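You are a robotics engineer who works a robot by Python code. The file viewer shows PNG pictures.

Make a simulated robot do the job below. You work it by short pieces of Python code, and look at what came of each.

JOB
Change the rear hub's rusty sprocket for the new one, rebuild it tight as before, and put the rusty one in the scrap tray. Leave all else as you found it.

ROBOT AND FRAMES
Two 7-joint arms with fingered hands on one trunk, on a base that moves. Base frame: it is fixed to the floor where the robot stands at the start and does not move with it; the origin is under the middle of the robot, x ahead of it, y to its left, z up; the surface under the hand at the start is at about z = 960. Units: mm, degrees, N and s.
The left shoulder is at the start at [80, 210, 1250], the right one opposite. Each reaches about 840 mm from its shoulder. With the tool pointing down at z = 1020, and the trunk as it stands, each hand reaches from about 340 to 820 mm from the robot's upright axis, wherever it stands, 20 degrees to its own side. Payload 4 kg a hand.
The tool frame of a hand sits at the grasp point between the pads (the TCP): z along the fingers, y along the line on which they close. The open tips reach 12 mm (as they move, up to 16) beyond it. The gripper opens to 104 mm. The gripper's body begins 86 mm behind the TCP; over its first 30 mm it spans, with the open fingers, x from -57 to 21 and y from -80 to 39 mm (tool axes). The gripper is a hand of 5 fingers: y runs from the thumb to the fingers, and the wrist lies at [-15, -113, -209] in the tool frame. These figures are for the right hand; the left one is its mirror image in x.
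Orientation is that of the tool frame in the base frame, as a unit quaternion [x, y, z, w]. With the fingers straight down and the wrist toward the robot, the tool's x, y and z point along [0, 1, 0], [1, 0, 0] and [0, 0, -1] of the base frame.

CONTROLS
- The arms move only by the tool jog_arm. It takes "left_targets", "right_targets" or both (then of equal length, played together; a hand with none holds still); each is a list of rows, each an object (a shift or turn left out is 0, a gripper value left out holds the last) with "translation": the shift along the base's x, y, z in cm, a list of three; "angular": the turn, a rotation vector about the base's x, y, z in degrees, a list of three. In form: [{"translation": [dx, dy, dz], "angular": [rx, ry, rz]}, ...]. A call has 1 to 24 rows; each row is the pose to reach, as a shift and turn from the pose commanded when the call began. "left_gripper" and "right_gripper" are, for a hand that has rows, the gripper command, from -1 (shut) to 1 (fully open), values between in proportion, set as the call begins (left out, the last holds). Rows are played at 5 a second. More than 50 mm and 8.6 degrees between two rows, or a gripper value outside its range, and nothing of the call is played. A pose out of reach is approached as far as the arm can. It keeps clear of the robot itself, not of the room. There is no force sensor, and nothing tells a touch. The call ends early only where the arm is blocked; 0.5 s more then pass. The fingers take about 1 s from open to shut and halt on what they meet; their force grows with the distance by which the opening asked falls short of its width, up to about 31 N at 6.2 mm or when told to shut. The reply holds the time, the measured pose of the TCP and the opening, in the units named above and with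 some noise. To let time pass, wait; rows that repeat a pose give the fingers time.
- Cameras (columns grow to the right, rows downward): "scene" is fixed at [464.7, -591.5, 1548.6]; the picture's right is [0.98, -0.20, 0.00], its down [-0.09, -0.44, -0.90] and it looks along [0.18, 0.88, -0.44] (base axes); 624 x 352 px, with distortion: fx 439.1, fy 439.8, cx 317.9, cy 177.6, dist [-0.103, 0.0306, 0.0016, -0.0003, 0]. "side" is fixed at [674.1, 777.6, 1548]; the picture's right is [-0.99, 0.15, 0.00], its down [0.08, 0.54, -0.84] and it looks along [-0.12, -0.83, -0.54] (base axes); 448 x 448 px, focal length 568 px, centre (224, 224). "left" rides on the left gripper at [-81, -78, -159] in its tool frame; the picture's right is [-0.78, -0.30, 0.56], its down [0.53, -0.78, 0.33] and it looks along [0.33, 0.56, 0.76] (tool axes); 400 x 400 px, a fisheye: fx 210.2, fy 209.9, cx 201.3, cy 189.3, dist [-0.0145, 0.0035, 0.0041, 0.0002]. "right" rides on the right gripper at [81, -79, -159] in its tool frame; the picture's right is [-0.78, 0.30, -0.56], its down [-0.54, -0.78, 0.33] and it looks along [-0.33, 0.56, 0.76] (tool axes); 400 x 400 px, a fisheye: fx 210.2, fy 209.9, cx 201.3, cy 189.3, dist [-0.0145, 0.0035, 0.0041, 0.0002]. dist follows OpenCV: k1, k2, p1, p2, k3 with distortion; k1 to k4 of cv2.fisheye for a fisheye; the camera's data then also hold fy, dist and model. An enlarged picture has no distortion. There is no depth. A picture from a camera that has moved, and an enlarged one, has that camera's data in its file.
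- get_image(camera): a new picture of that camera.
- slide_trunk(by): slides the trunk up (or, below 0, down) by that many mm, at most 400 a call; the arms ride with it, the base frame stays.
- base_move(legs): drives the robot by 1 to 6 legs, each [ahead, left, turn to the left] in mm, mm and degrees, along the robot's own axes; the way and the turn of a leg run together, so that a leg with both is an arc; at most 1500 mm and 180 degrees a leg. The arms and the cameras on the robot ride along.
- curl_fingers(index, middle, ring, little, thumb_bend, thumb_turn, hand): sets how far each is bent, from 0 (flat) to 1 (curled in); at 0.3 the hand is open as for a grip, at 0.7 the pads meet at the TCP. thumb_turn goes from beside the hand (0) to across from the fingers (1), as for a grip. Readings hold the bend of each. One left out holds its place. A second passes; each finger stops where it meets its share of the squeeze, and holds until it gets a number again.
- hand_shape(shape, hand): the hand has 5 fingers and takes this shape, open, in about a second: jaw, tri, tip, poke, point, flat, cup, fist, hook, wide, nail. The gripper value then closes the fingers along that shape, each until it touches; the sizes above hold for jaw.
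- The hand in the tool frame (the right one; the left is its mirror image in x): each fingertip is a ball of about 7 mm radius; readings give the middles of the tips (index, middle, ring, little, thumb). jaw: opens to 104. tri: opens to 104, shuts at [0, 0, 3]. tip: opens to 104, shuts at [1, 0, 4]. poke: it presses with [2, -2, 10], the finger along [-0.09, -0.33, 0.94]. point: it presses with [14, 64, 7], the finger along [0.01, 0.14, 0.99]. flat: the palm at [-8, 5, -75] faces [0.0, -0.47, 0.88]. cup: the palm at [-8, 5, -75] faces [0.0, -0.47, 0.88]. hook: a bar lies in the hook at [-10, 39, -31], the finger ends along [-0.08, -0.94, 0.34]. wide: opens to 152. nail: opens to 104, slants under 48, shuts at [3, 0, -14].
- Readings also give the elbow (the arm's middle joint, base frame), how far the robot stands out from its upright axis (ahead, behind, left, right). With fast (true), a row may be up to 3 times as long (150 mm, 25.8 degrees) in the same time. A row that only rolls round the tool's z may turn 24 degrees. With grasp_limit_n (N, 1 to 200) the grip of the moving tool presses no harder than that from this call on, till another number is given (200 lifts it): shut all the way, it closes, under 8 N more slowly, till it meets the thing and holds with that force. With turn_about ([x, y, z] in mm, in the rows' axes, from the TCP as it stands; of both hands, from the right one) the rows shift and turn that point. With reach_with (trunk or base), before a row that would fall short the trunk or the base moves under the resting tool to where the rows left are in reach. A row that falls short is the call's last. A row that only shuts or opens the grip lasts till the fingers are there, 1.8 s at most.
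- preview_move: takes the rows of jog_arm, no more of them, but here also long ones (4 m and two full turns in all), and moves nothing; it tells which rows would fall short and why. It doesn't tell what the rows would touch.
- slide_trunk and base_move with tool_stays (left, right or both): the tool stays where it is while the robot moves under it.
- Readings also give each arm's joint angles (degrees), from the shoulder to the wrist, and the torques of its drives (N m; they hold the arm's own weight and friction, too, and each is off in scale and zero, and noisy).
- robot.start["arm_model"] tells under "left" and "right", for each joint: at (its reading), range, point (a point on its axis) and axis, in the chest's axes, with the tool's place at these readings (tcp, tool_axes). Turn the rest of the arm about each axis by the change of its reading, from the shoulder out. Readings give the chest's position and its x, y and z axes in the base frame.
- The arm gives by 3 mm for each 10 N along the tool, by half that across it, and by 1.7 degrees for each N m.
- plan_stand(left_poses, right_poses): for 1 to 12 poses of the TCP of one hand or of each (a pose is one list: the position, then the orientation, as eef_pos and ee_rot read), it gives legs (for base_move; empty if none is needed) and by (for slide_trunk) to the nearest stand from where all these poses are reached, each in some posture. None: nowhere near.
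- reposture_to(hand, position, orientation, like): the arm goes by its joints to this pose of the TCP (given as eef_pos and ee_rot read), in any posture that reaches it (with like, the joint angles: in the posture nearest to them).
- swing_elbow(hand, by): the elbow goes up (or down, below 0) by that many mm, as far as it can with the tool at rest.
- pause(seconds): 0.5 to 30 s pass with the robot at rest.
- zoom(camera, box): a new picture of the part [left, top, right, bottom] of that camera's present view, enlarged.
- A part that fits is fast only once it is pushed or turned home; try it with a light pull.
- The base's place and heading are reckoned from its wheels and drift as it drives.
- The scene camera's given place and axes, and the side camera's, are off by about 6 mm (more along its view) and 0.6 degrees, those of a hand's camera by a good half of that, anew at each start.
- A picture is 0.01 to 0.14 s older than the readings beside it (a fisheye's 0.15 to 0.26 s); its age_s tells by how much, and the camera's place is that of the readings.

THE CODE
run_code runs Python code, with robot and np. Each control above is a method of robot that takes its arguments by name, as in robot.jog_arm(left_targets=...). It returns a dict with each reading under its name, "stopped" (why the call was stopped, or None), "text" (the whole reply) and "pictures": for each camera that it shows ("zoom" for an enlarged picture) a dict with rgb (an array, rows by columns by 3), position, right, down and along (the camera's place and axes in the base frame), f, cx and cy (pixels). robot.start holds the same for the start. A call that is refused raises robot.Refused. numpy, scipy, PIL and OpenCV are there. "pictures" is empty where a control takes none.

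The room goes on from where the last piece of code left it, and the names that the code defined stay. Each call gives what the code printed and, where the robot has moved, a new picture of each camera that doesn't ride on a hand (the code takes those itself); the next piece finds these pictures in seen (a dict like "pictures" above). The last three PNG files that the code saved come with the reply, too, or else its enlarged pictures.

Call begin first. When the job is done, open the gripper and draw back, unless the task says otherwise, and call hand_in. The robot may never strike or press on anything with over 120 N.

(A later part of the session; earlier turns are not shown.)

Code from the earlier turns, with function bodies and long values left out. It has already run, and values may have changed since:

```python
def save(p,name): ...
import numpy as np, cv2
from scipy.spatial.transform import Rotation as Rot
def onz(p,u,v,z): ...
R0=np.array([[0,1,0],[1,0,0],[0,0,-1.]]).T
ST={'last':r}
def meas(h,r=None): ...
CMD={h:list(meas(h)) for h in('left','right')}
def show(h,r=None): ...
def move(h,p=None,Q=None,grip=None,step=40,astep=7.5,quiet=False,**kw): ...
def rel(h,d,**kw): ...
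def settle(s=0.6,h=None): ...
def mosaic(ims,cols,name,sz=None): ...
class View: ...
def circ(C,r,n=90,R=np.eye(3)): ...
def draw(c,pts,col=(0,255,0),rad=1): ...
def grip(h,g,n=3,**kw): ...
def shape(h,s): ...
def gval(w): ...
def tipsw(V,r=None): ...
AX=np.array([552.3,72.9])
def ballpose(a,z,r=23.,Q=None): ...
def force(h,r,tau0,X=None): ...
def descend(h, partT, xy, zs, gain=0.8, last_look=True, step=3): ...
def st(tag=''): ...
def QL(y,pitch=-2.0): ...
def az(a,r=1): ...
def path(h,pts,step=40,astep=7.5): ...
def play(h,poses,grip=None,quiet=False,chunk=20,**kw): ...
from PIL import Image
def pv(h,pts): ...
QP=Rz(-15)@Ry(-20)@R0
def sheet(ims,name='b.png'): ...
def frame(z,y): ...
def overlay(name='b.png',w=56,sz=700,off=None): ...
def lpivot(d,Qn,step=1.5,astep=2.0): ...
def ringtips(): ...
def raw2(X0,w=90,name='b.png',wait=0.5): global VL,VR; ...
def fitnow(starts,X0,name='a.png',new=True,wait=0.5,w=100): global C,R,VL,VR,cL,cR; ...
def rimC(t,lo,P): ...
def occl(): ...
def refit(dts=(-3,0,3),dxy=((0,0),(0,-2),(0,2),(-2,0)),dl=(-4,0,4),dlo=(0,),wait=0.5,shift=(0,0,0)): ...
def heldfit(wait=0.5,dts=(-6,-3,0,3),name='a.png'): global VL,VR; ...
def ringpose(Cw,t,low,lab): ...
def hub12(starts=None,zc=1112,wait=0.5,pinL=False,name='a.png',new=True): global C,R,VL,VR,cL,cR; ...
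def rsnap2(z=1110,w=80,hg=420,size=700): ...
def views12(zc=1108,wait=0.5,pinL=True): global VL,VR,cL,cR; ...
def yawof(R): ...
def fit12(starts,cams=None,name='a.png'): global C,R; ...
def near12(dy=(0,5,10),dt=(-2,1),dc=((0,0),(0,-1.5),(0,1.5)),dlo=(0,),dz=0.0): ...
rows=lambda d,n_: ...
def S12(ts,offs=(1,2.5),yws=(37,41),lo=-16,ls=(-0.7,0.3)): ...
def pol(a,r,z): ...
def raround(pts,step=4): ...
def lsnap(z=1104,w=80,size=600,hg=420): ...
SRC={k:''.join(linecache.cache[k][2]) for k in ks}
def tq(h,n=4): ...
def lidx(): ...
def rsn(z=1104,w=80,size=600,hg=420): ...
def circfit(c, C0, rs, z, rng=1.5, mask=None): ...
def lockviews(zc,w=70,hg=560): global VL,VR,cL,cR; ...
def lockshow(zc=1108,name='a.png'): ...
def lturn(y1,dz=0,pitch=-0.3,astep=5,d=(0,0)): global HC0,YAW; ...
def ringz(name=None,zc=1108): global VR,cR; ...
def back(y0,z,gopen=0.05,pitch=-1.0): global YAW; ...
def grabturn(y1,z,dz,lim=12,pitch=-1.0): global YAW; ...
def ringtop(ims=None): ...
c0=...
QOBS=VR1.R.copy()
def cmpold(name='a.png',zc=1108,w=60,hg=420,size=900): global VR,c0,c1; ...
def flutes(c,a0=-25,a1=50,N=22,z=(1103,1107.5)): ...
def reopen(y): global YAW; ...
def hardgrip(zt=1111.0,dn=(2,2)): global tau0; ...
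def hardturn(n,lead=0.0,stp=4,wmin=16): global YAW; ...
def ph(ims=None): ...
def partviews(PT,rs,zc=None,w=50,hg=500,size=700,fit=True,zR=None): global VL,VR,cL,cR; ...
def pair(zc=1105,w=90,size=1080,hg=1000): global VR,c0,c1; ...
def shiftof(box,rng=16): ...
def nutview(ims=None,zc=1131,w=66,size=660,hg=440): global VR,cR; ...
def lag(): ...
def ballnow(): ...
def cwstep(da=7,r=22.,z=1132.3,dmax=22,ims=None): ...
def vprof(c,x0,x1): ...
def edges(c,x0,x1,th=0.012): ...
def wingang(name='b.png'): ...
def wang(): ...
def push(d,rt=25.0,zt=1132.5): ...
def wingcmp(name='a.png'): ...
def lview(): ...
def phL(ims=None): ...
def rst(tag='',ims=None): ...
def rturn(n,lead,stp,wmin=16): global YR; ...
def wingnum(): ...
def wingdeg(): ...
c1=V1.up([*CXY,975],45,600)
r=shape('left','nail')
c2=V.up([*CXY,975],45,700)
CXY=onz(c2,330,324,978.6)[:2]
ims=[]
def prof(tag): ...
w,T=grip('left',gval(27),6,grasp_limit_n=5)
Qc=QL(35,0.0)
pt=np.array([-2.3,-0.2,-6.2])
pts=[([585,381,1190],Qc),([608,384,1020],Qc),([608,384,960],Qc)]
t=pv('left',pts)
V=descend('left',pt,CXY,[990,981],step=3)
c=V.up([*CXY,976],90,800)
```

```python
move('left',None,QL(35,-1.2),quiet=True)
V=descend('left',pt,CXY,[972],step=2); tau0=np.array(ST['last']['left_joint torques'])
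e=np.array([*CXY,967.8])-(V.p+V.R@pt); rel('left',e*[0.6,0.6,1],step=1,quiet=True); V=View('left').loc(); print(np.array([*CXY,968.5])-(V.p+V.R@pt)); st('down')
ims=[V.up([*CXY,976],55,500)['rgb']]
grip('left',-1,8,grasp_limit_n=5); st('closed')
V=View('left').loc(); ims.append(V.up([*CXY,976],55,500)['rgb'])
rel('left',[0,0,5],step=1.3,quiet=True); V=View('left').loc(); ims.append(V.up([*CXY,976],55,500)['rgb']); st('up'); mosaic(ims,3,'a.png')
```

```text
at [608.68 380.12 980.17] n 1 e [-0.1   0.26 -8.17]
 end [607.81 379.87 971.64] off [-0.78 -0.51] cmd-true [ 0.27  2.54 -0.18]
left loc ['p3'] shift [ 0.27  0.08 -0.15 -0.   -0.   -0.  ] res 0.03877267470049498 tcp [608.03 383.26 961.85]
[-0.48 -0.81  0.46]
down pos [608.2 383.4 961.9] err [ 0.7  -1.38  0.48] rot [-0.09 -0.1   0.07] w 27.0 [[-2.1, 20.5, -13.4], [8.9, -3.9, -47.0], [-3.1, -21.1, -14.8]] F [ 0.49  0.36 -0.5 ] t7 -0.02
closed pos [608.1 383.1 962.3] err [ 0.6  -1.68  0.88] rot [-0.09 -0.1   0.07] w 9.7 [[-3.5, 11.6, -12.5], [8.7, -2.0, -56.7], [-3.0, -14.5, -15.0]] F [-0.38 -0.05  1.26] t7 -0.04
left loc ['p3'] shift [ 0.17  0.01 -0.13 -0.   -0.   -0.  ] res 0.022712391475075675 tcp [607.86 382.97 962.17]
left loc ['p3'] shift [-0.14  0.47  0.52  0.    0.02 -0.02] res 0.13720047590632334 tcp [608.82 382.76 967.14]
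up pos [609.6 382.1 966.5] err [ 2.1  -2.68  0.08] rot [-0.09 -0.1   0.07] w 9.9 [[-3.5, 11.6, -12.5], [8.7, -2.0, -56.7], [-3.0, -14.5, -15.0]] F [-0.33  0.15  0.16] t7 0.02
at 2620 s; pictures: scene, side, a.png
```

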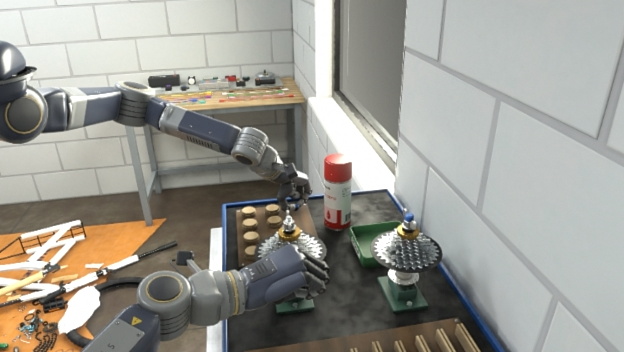

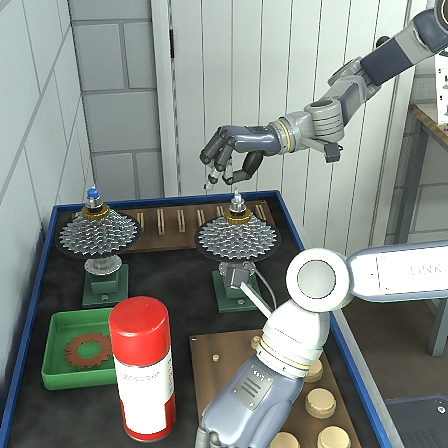

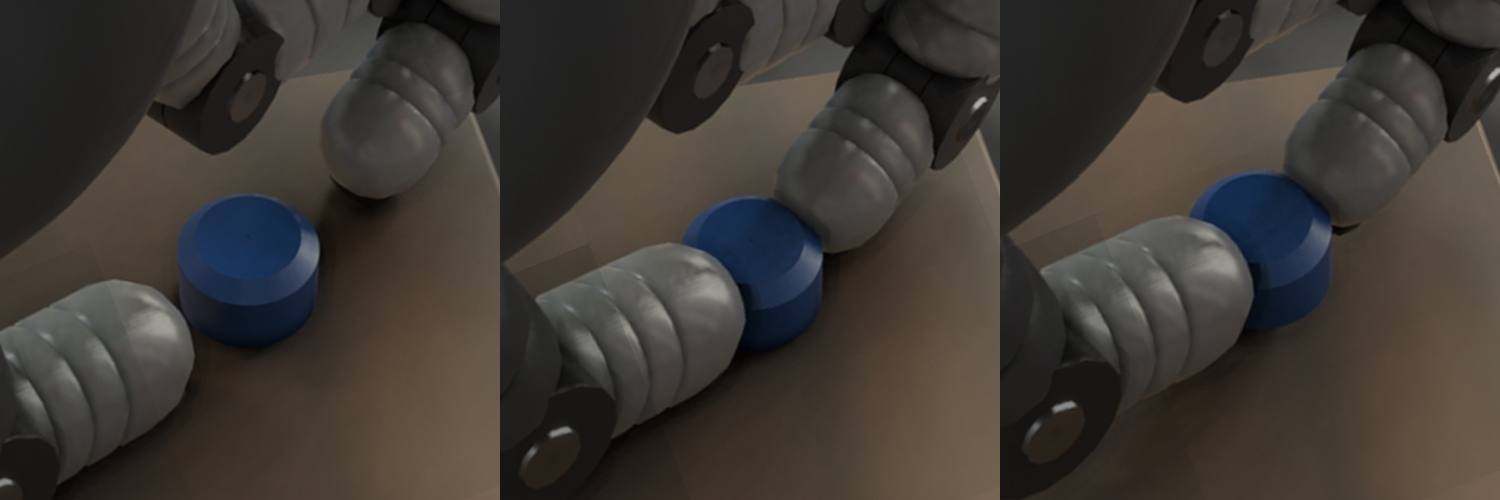

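```python
rel('left',[0,0,12],step=3,quiet=True); settle(2.0); V=View('left').loc(False); ims=[V.up(V.p+V.R@[-3,-1,-12],45,500)['rgb']]; st('held')
if ST['last']['left_width']>7:
    move('left',[603,384,1180],step=22,quiet=True); move('left',[552,77,1180],QL(-3,-1.2),step=25,quiet=True); move('left',[552,77.5,1143],step=8,quiet=True); st('hub')
    VL=View('left').loc(); VR=View('right',wait=0).loc(False); Xc=VL.p+VL.R@[-3,-1,-12]
    cL=VL.up(Xc,45,500); cR=VR.up([*AX,1148],45,500); ims+=[cL['rgb'],cR['rgb']]
mosaic(ims,3,'a.png')
```

```text
held pos [608.8 382.6 978.7] err [ 1.3  -2.18  0.28] rot [-0.09 -0.1   0.07] w 10.0 [[-3.5, 11.6, -12.5], [8.7, -2.0, -56.7], [-3.0, -14.5, -15.0]] F [-0.5  -0.09  0.32] t7 0.04
hub pos [ 553.2   76.3 1143.8] err [ 1.2 -1.2  0.8] rot [-0.21 -0.01  0.08] w 10.0 [[-3.5, 11.6, -12.5], [8.7, -2.0, -56.7], [-3.0, -14.5, -15.0]] F [-3.56  0.57  3.51] t7 -0.01
left loc ['r1', 'r3', 'r4', 'p2', 'p3'] shift [ 0.22 -0.53 -0.18 -0.07 -0.01 -0.04] res 0.9554395194431171 tcp [ 552.9    76.31 1143.32]
at 2632 s; pictures: scene, side, a.png
```

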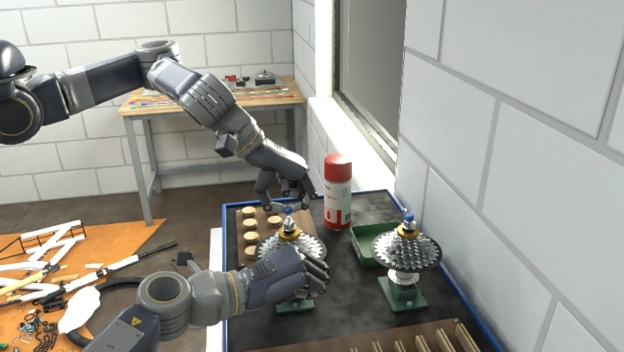

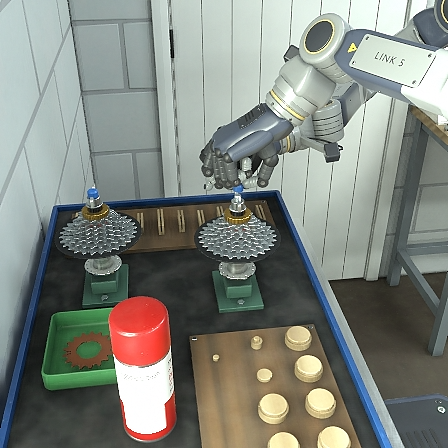

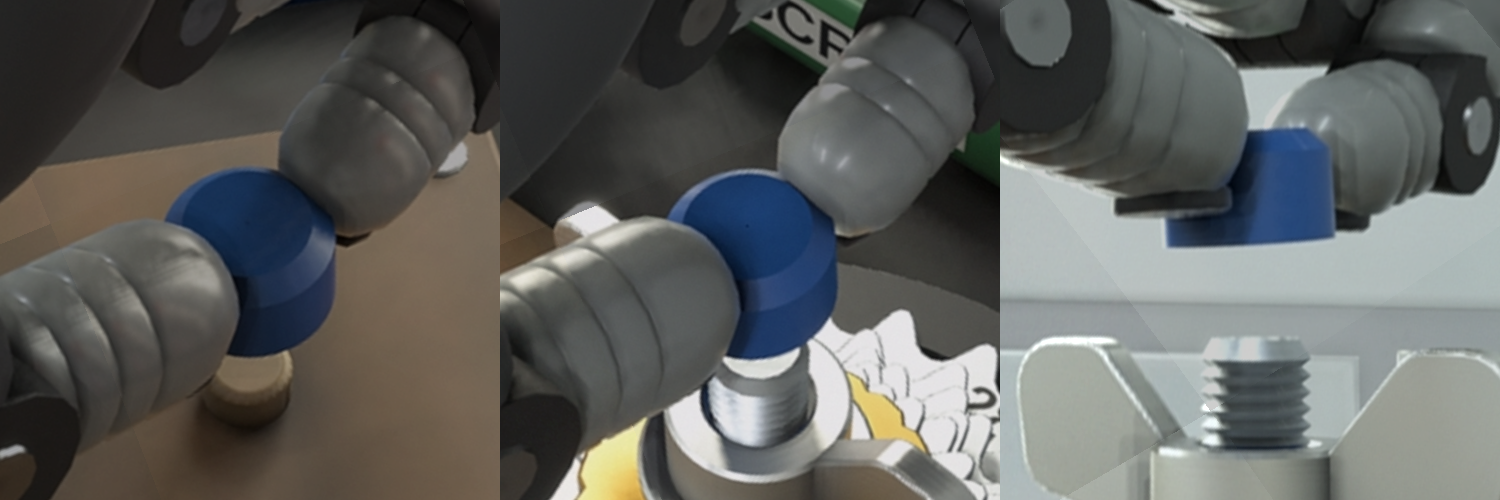

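```python
Xt=onz(cL,247,226,1158.8); CT=VL.R.T@(Xt-VL.p); print(Xt-[*AX,0],CT)
d=az(32); Qn=Rot.from_rotvec(np.radians(3)*d).as_matrix()@CMD['left'][1]
pc=CMD['left'][0]+CMD['left'][1]@CT; move('left',pc-Qn@CT+np.r_[(AX-Xt[:2])*0.6,-5],Qn,step=1.5,quiet=True)
def capviews(zc=1145):
    global VL,VR,cL,cR
    VL=View('left').loc(False); VR=View('right',wait=0).loc(False); X=VL.p+VL.R@CT
    cL=VL.up([*AX,X[2]-4],40,640,hgt=560); cR=VR.up([*AX,zc],40,640,hgt=560); xy,_=circfit(cL,X,[5.75],X[2],rng=0.9); X=np.array([*xy,X[2]])
    print(' t',ST['last']['t'],len(VL.obs),'top',X-[*AX,0],'pred',VL.p+VL.R@CT-[*AX,0],'w',VL.r['left_width'],'cmd-true',CMD['left'][0]-VL.p)
    draw(cL,circ(X,5.75,24),(255,0,0),1); draw(cL,circ(X-[0,0,9.9],7.85,36),(255,255,0),1); return X
X=capviews(); sheet([cL['rgb'],cR['rgb']],'a.png')
```

```text
[  -0.96    0.74 1158.8 ] [ -2.81  -1.09 -15.49]
 t 2633.1 6 top [  -0.05    0.22 1154.81] pred [  -0.27    0.   1154.81] w 10.0 cmd-true [-1.04  1.49 -1.33]
at 2633 s; pictures: scene, side, a.png
```

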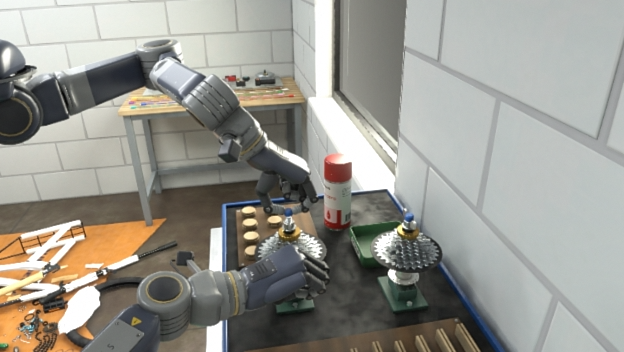

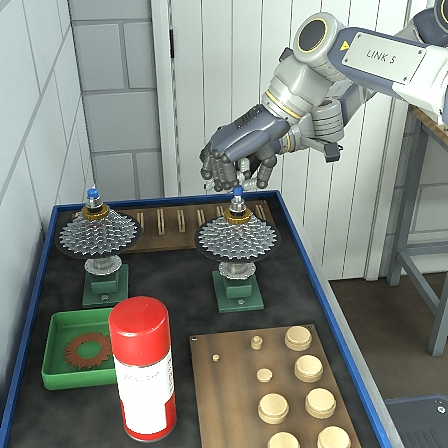

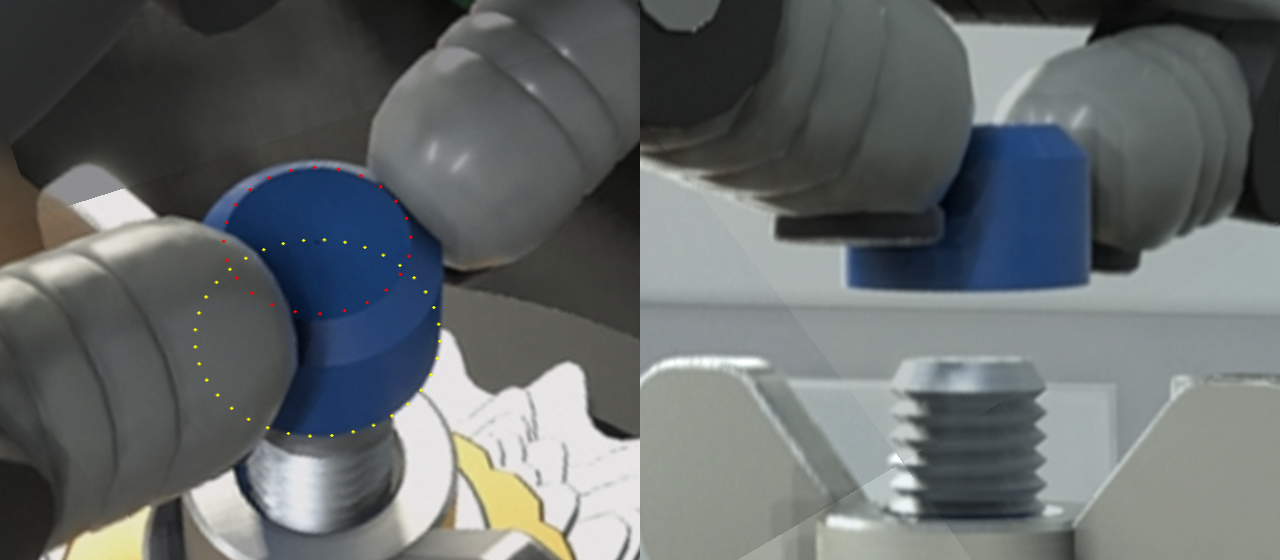

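```python
tau0=np.array(ST['last']['left_joint torques']); ims=[]
def capR(ims):
    VRr=View('right').loc(False); ims.append(VRr.up([*AX,1140],40,560,hgt=420)['rgb'])
for dz in (-6.5,-2.5,-2.0):
    rel('left',[0,0,dz],step=0.8,quiet=True); st(dz); capR(ims)
    if meas('left')[0][2]-CMD['left'][0][2]>3.2: break
mosaic(ims,3,'a.png')
```

```text
-6.5 pos [ 553.6   76.6 1132. ] err [ 1.45 -1.14  0.4 ] rot [-0.21 -0.13 -0.06] w 9.2 [[-3.2, 10.9, -12.8], [8.7, -2.0, -56.7], [-2.9, -15.0, -14.1]] F [ 0.8  -0.02 -0.52] t7 -0.01
-2.5 pos [ 553.1   75.5 1131. ] err [ 0.95 -2.24  1.9 ] rot [-0.21 -0.13 -0.06] w 9.5 [[-3.2, 10.9, -12.8], [8.7, -2.0, -56.7], [-3.5, -15.4, -14.7]] F [ 3.69 -0.63 -0.01] t7 -0.17
-2.0 pos [ 552.9   75.6 1128.1] err [ 0.75 -2.14  1.  ] rot [-0.2   0.04 -0.05] w 8.8 [[-2.4, 11.5, -12.7], [8.7, -2.0, -56.7], [-3.4, -14.1, -14.8]] F [2.84 0.63 1.15] t7 0.01
at 2639 s; pictures: scene, side, a.png
```

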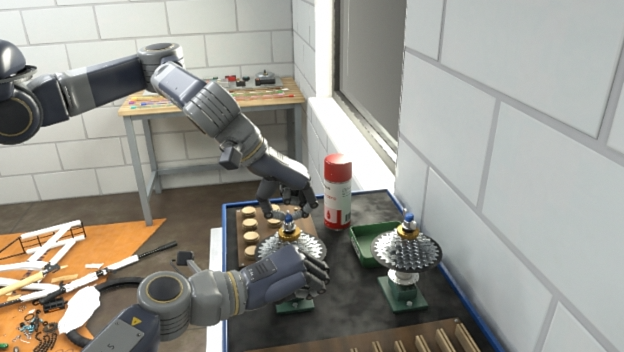

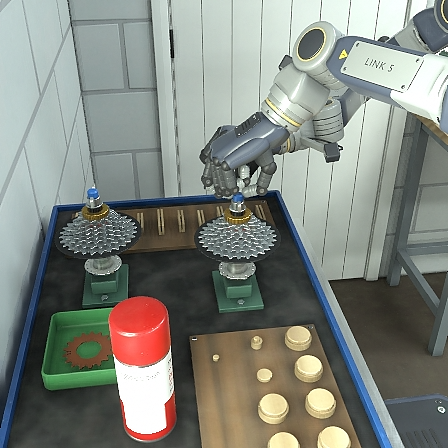

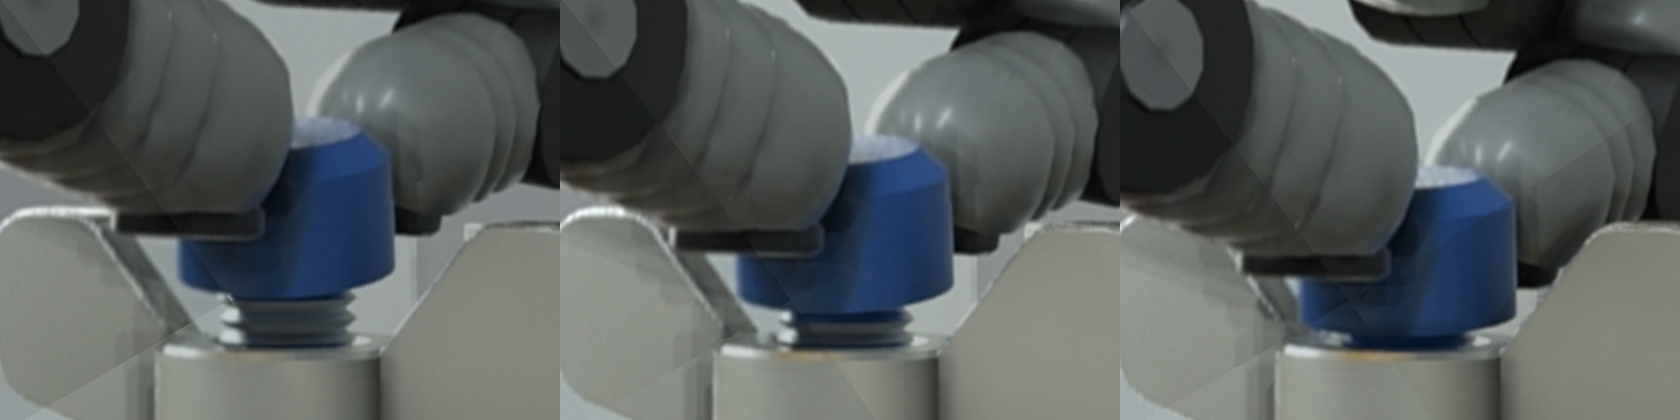

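```python
grip('left',gval(20),3); grip('left',gval(32),3); rel('left',[0,0,30],step=4,quiet=True)
move('left',[550,76,1195],QP,step=12,quiet=True); shape('left','poke'); grip('left',-1,2,grasp_limit_n=200) if False else None
print(ST['last']['left_fingertips'][0])
pair(zc=1132,w=60,size=900,hg=460); Image.fromarray(np.vstack([c0['rgb'],c1['rgb']])).save('a.png')
```

```text
[-1.7, 1.8, 3.7]
at 2647 s; pictures: scene, side, a.png
```

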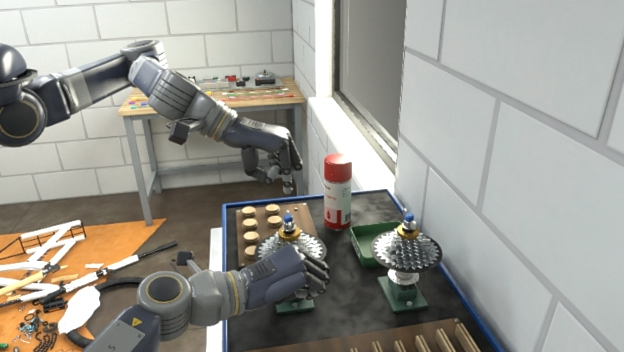

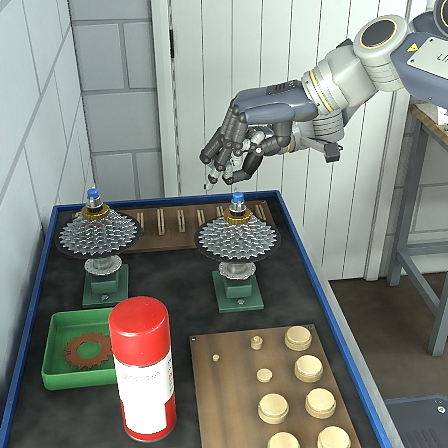

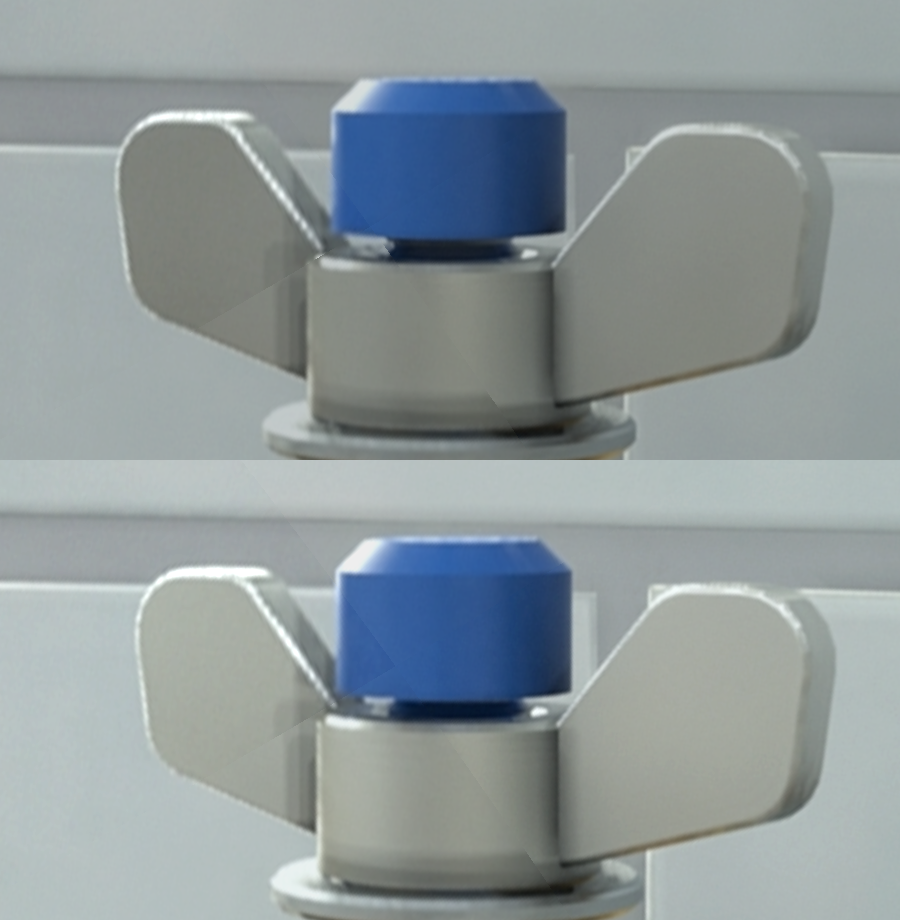

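```python
BALL=np.array([-2.0,1.2,3.4])
move('left',*ballpose(0,1158,0),step=8,quiet=True); V=View('left').loc(); X=tipsw(V)[0]; print(X-[*AX,0]); tau0=np.array(ST['last']['left_joint torques'])
rel('left',np.r_[(AX-X[:2])*0.7,1151-X[2]],step=2,quiet=True); ims=[]
for k in range(5):
    rel('left',[0,0,-1.5],step=0.75,quiet=True); F=force('left',ST['last'],tau0); e=meas('left')[0]-CMD['left'][0]; print(k,e.round(1),F,ST['last']['left_fingertips'][0])
    if F[2]>11: break
capR(ims); rel('left',[0,0,10],step=2,quiet=True); rel('left',[0,0,40],step=10,quiet=True); capR(ims); mosaic(ims,2,'b.png')
pair(zc=1105,w=90,size=990,hg=900); save(c0,'a.png'); save(c1,'c.png')
```

```text
left loc ['r1', 'r3', 'r4', 'p2'] shift [ 1.07  0.12 -0.64 -0.03 -0.07 -0.01] res 0.8000741285492202 tcp [ 551.07   76.01 1159.25]
[  -0.58    1.17 1156.47]
0 [ 2.1 -1.   0.7] [-2.18  0.8   1.22] [-1.7, 0.1, 3.0]
1 [ 0.4 -2.1  0.4] [-1.66  0.37  1.03] [-1.7, 0.1, 3.0]
2 [ 2.4 -2.5  1.1] [ 0.18 -0.05  0.08] [-1.7, 0.1, 3.0]
3 [ 0.5 -2.2  1.4] [-0.86 -0.11  2.68] [-1.7, 0.1, 3.0]
4 [ 0.3 -2.4  2.6] [-1.68  0.63  5.99] [-2.0, 1.8, 3.6]
at 2657 s; pictures: scene, side, b.png, a.png, c.png
```

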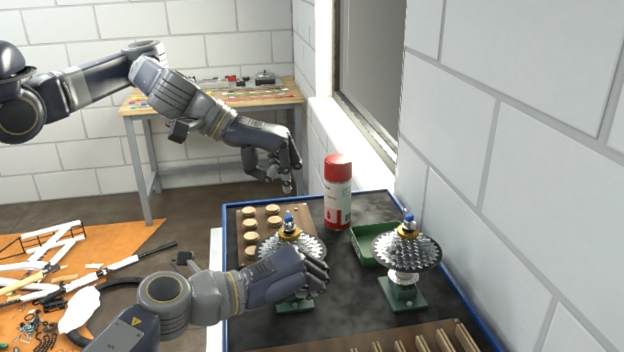

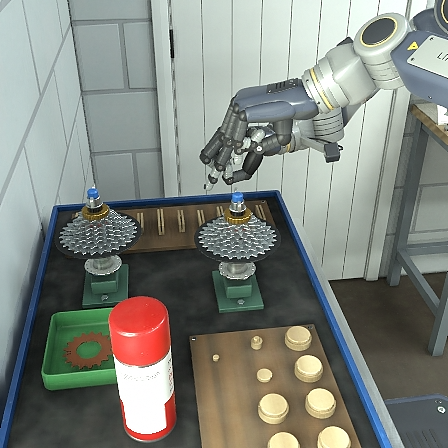

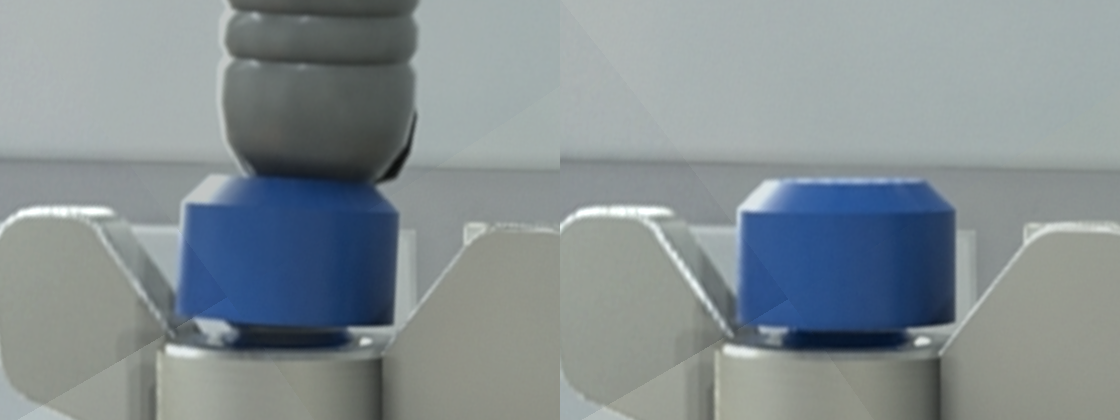

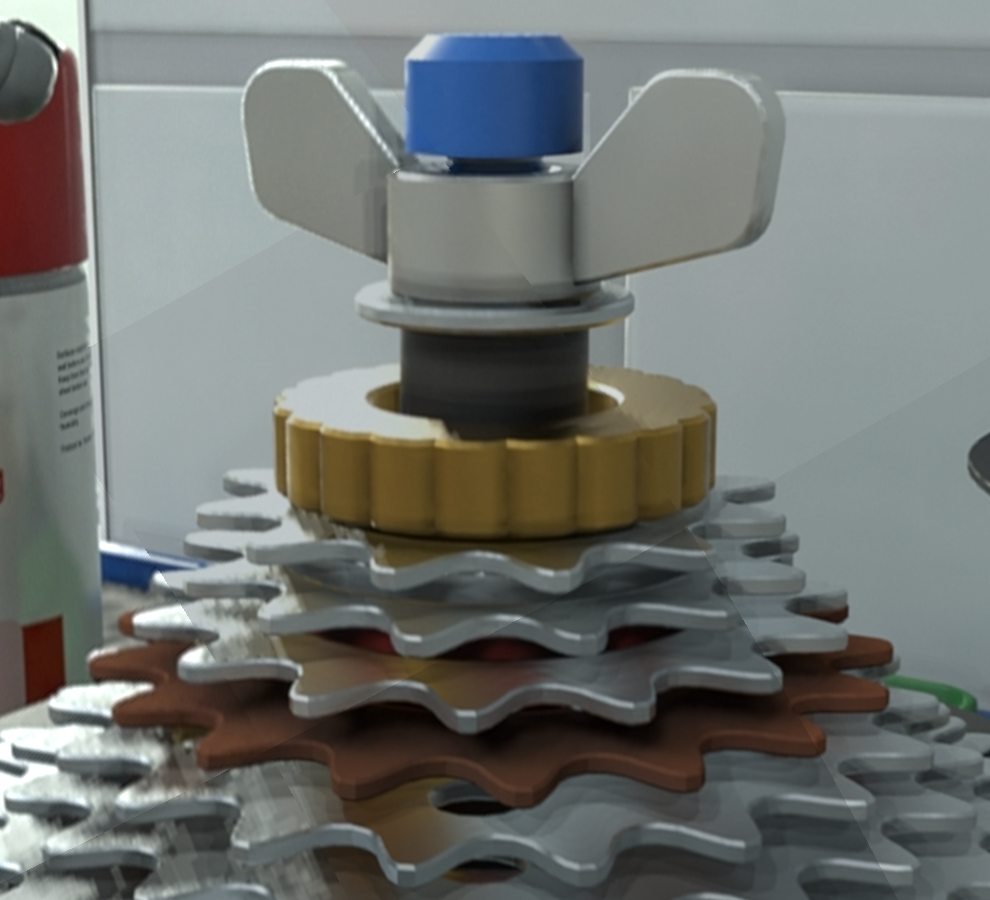

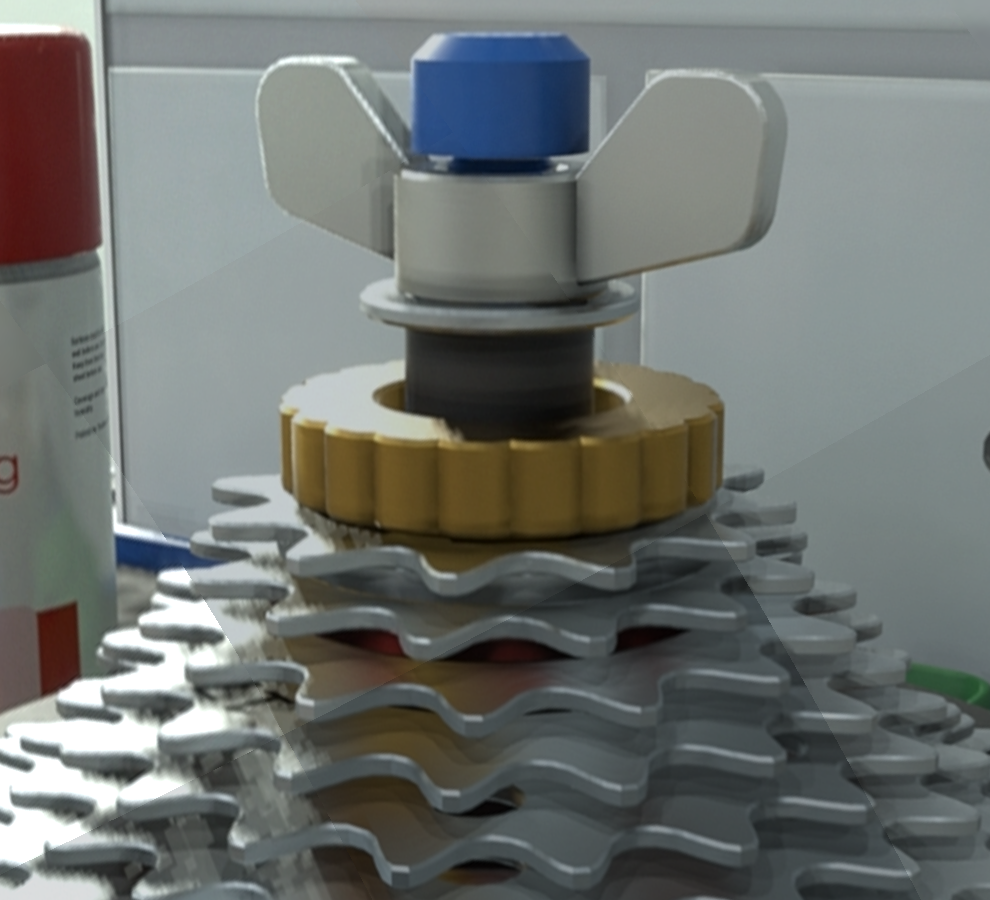

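```python
move('left',*ballpose(0,1156,0),step=8,quiet=True); V=View('left').loc(False); X=tipsw(V)[0]; print(X-[*AX,0]); tau0=np.array(ST['last']['left_joint torques'])
rel('left',np.r_[(AX-X[:2])*0.6+[-0.3,0.3],1148-X[2]],step=1.5,quiet=True); ims=[]
for k in range(7):
    rel('left',[0,0,-1.5],step=0.75,quiet=True); F=force('left',ST['last'],tau0); e=meas('left')[0]-CMD['left'][0]; print(k,e.round(1),F,ST['last']['left_fingertips'][0])
    if F[2]>16 or np.hypot(*e[:2])>5: break
capR(ims); rel('left',[0,0,14],step=2,quiet=True); rel('left',[0,0,40],step=10,quiet=True); capR(ims); mosaic(ims,2,'b.png')
pair(zc=1132,w=60,size=900,hg=460); Image.fromarray(np.vstack([c0['rgb'],c1['rgb']])).save('a.png')
print(robot.start['left_eef_pos'],robot.start['right_eef_pos'],robot.start['left_ee_rot'],robot.start.get('chest position'),ST['last']['chest position'])
```

```text
[   1.03   -0.47 1157.2 ]
0 [ 0.1 -1.6  2.7] [0.19 0.01 3.89] [-1.7, 0.3, 3.3]
1 [ 0.5 -2.6  3.3] [-0.82  0.54  6.71] [-1.7, 0.3, 3.3]
2 [ 0.7 -2.7  4.7] [-2.72  1.65 12.01] [-1.7, 0.3, 3.3]
3 [ 1.7 -2.6  7. ] [-1.31  0.94 12.98] [-2.9, -0.9, 3.4]
4 [ 1.4 -2.5  8.4] [ 0.62  0.23 14.09] [-1.7, 0.4, 3.2]
5 [-0.7 -2.   9.6] [-3.37  1.78 18.61] [-1.9, 0.8, 3.6]
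[540.3, 295.4, 1296.2] [520.1, -109.3, 1237.9] [0.707, 0.707, -0.001, -0.001] [3.6, 1.2, 1249.7] [3.5, 0.6, 1330.8]
at 2669 s; pictures: scene, side, b.png, a.png
```

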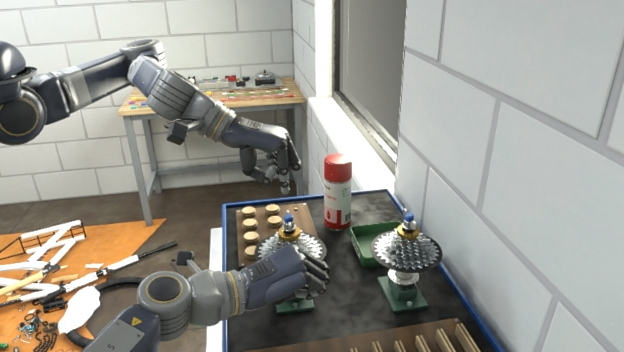

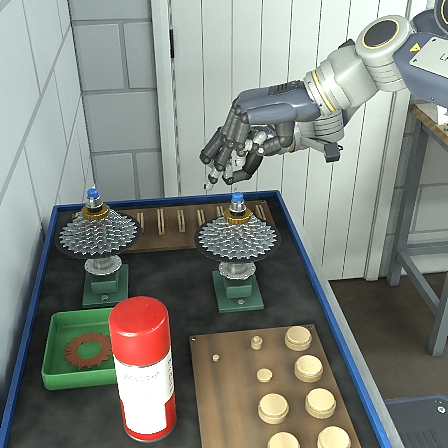

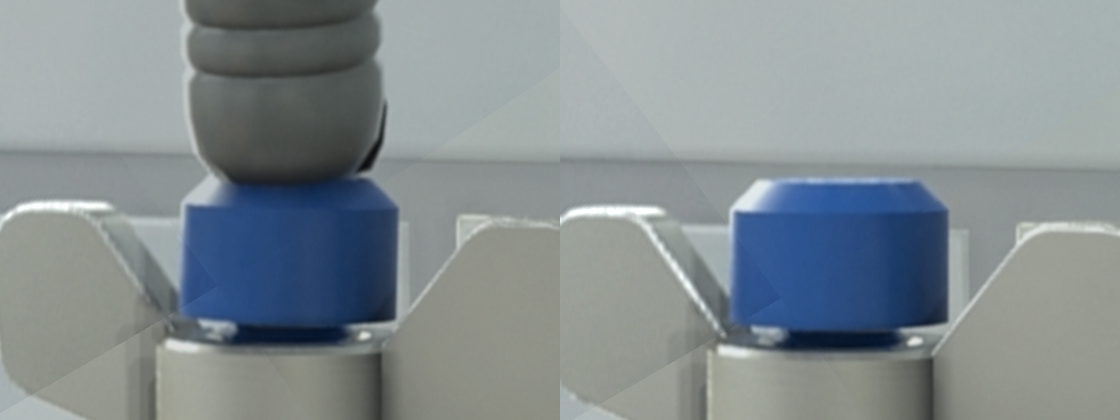

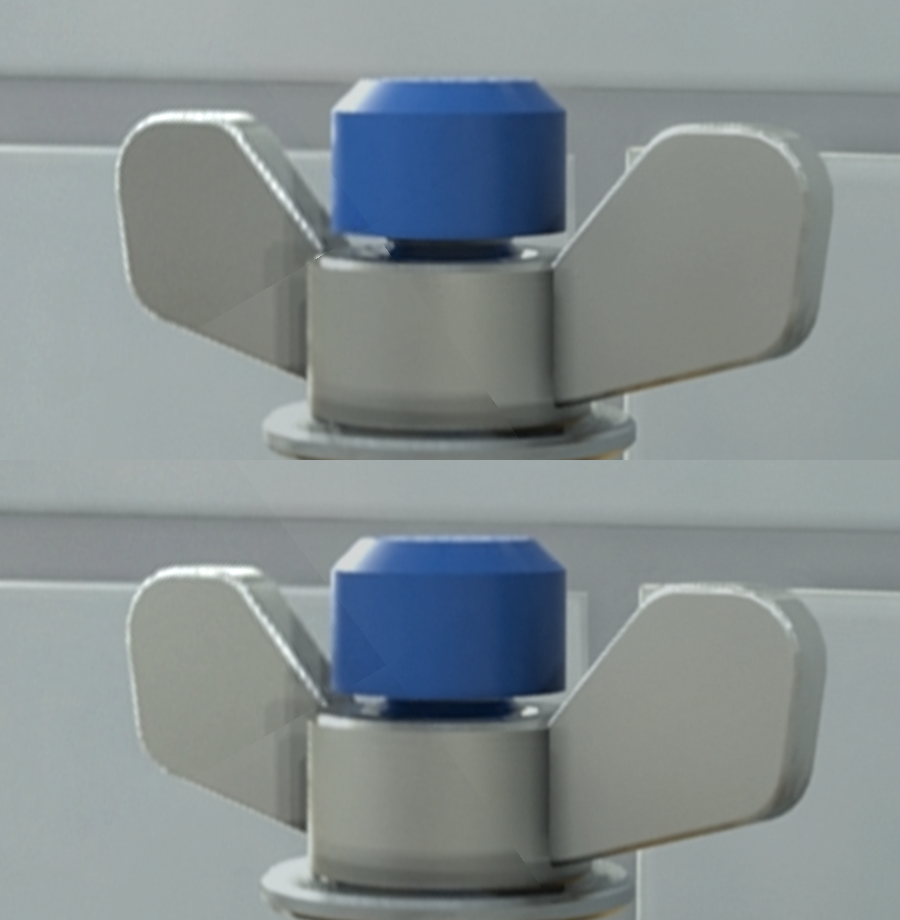

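```python
pl=[([530,140,1260],QP),([490,300,1320],R0)]; pr=[([560,-90,1180],QOBS),([500,-200,1300],R0)]
for h,pts in (('left',pl),('right',pr)):
    t=pv(h,pts); print(h,t); assert 'every row' in t
play('left',path('left',pl,step=25),quiet=True); play('right',path('right',pr,step=25),quiet=True)
for h in ('left','right'):
    shape(h,'jaw'); print(h,grip(h,1,5,grasp_limit_n=200)[0]); show(h)
settle(2.0)
ims=[]
for cam in ('scene','side'):
    a=robot.start['pictures'][cam]['rgb']; b=robot.get_image(camera=cam)['pictures'][cam]['rgb']
    Image.fromarray(np.hstack([a,b]) if cam=='side' else np.vstack([a,b])).resize((1344,672) if cam=='side' else (936,1056),Image.BICUBIC).save('a.png' if cam=='scene' else 'b.png')
z=robot.zoom(camera='side',box=[30,175,330,400])['pictures']['zoom']; Image.fromarray(z['rgb']).resize((1000,int(1000*z['rgb'].shape[0]/z['rgb'].shape[1])),Image.BICUBIC).save('c.png')
```

```text
left every row is in reach
right every row is in reach
left 97.4
left t 2678.1 pos [ 490.6  298.3 1320.7] err [ 0.6 -1.7  0.7] roterr [ 0.   -0.16 -0.16] w 97.4 J [66.2, 100.9, -55.3, 96.7, 85.1, -91.4, 32.1] stop None
right 98.7
right t 2680.3 pos [ 499.9 -199.8 1301. ] err [-0.1  0.2  1. ] roterr [ 0.    0.   -0.16] w 98.7 J [50.6, 100.4, -58.2, 100.6, 77.2, -95.6, 48.5] stop None
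at 2684 s; pictures: scene, side, a.png, b.png, c.png
```

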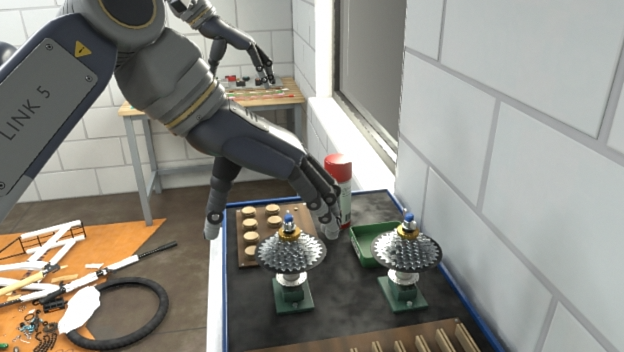

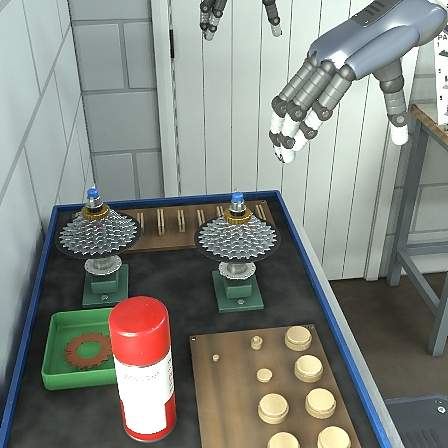

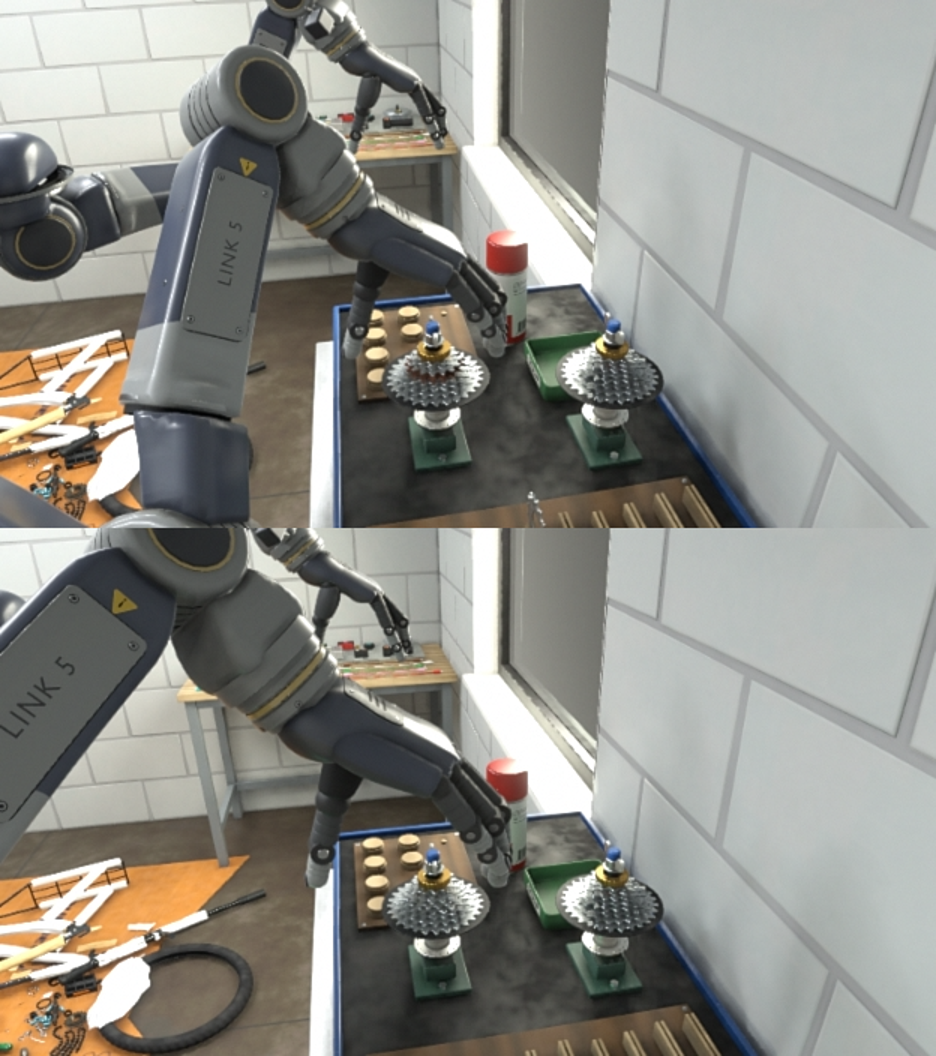

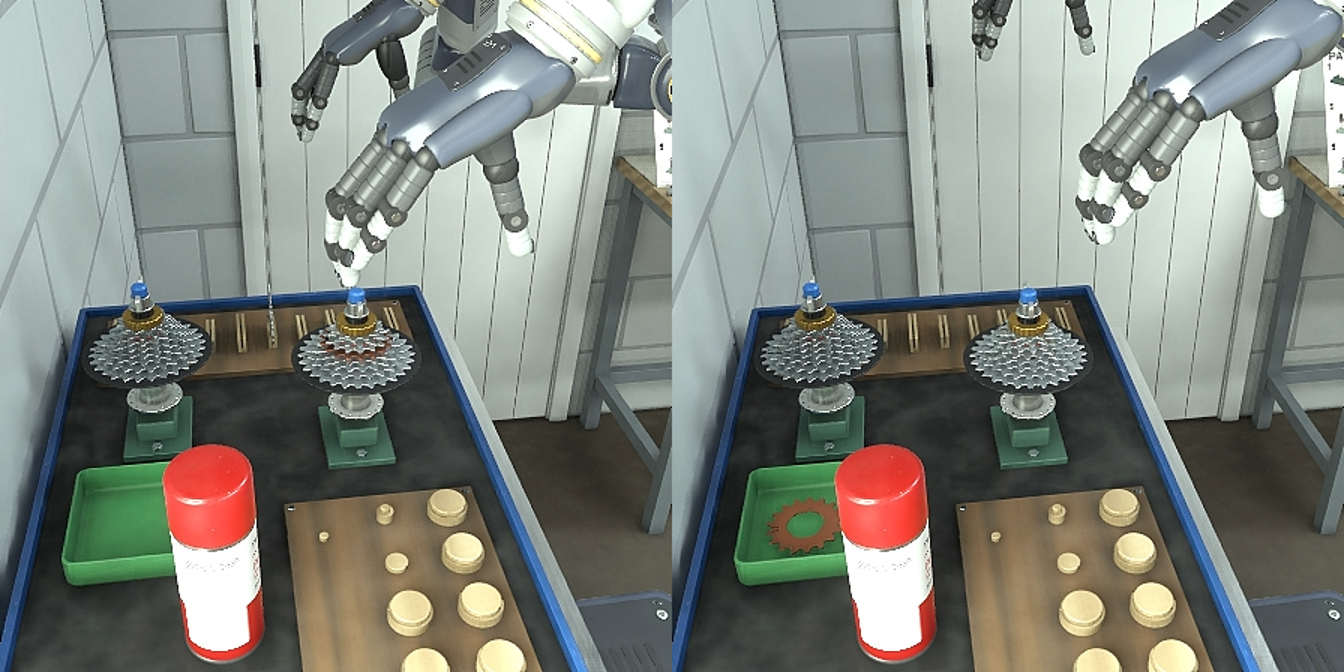

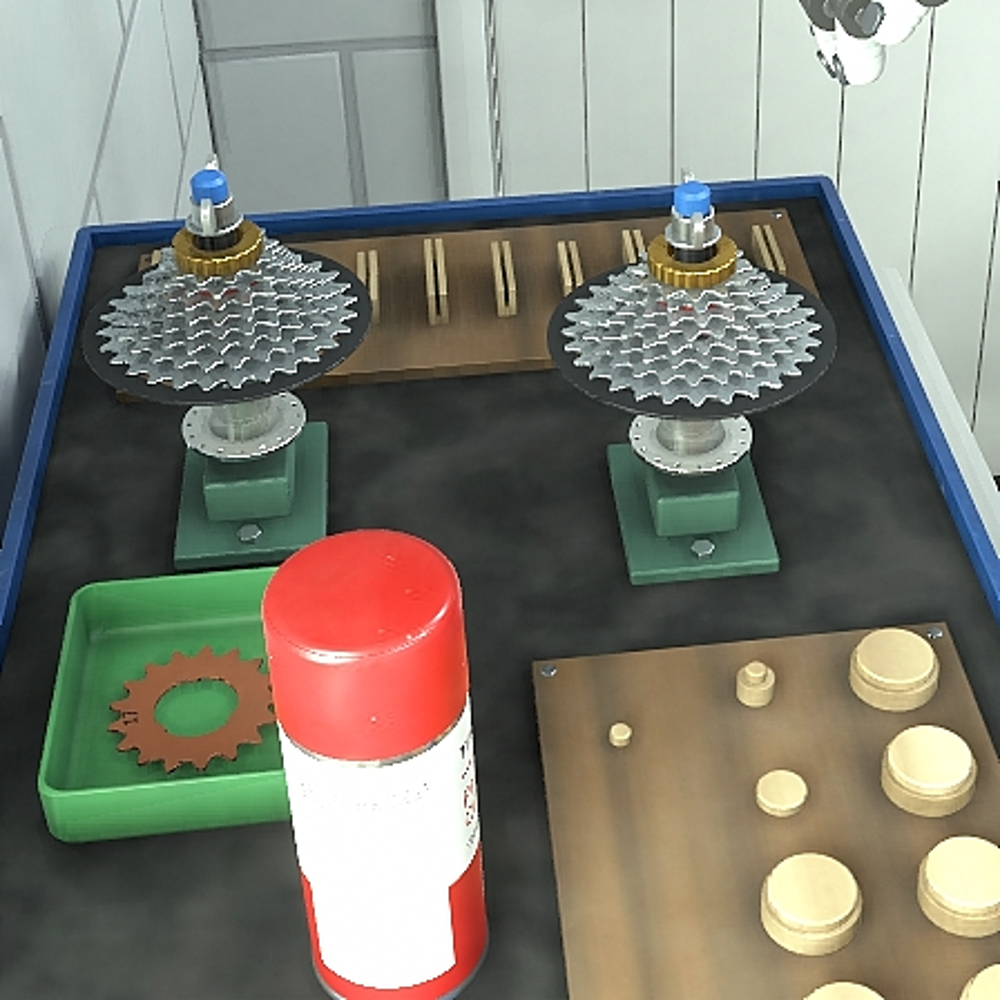

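Request:
hand_in()

```text
Handed in.
```

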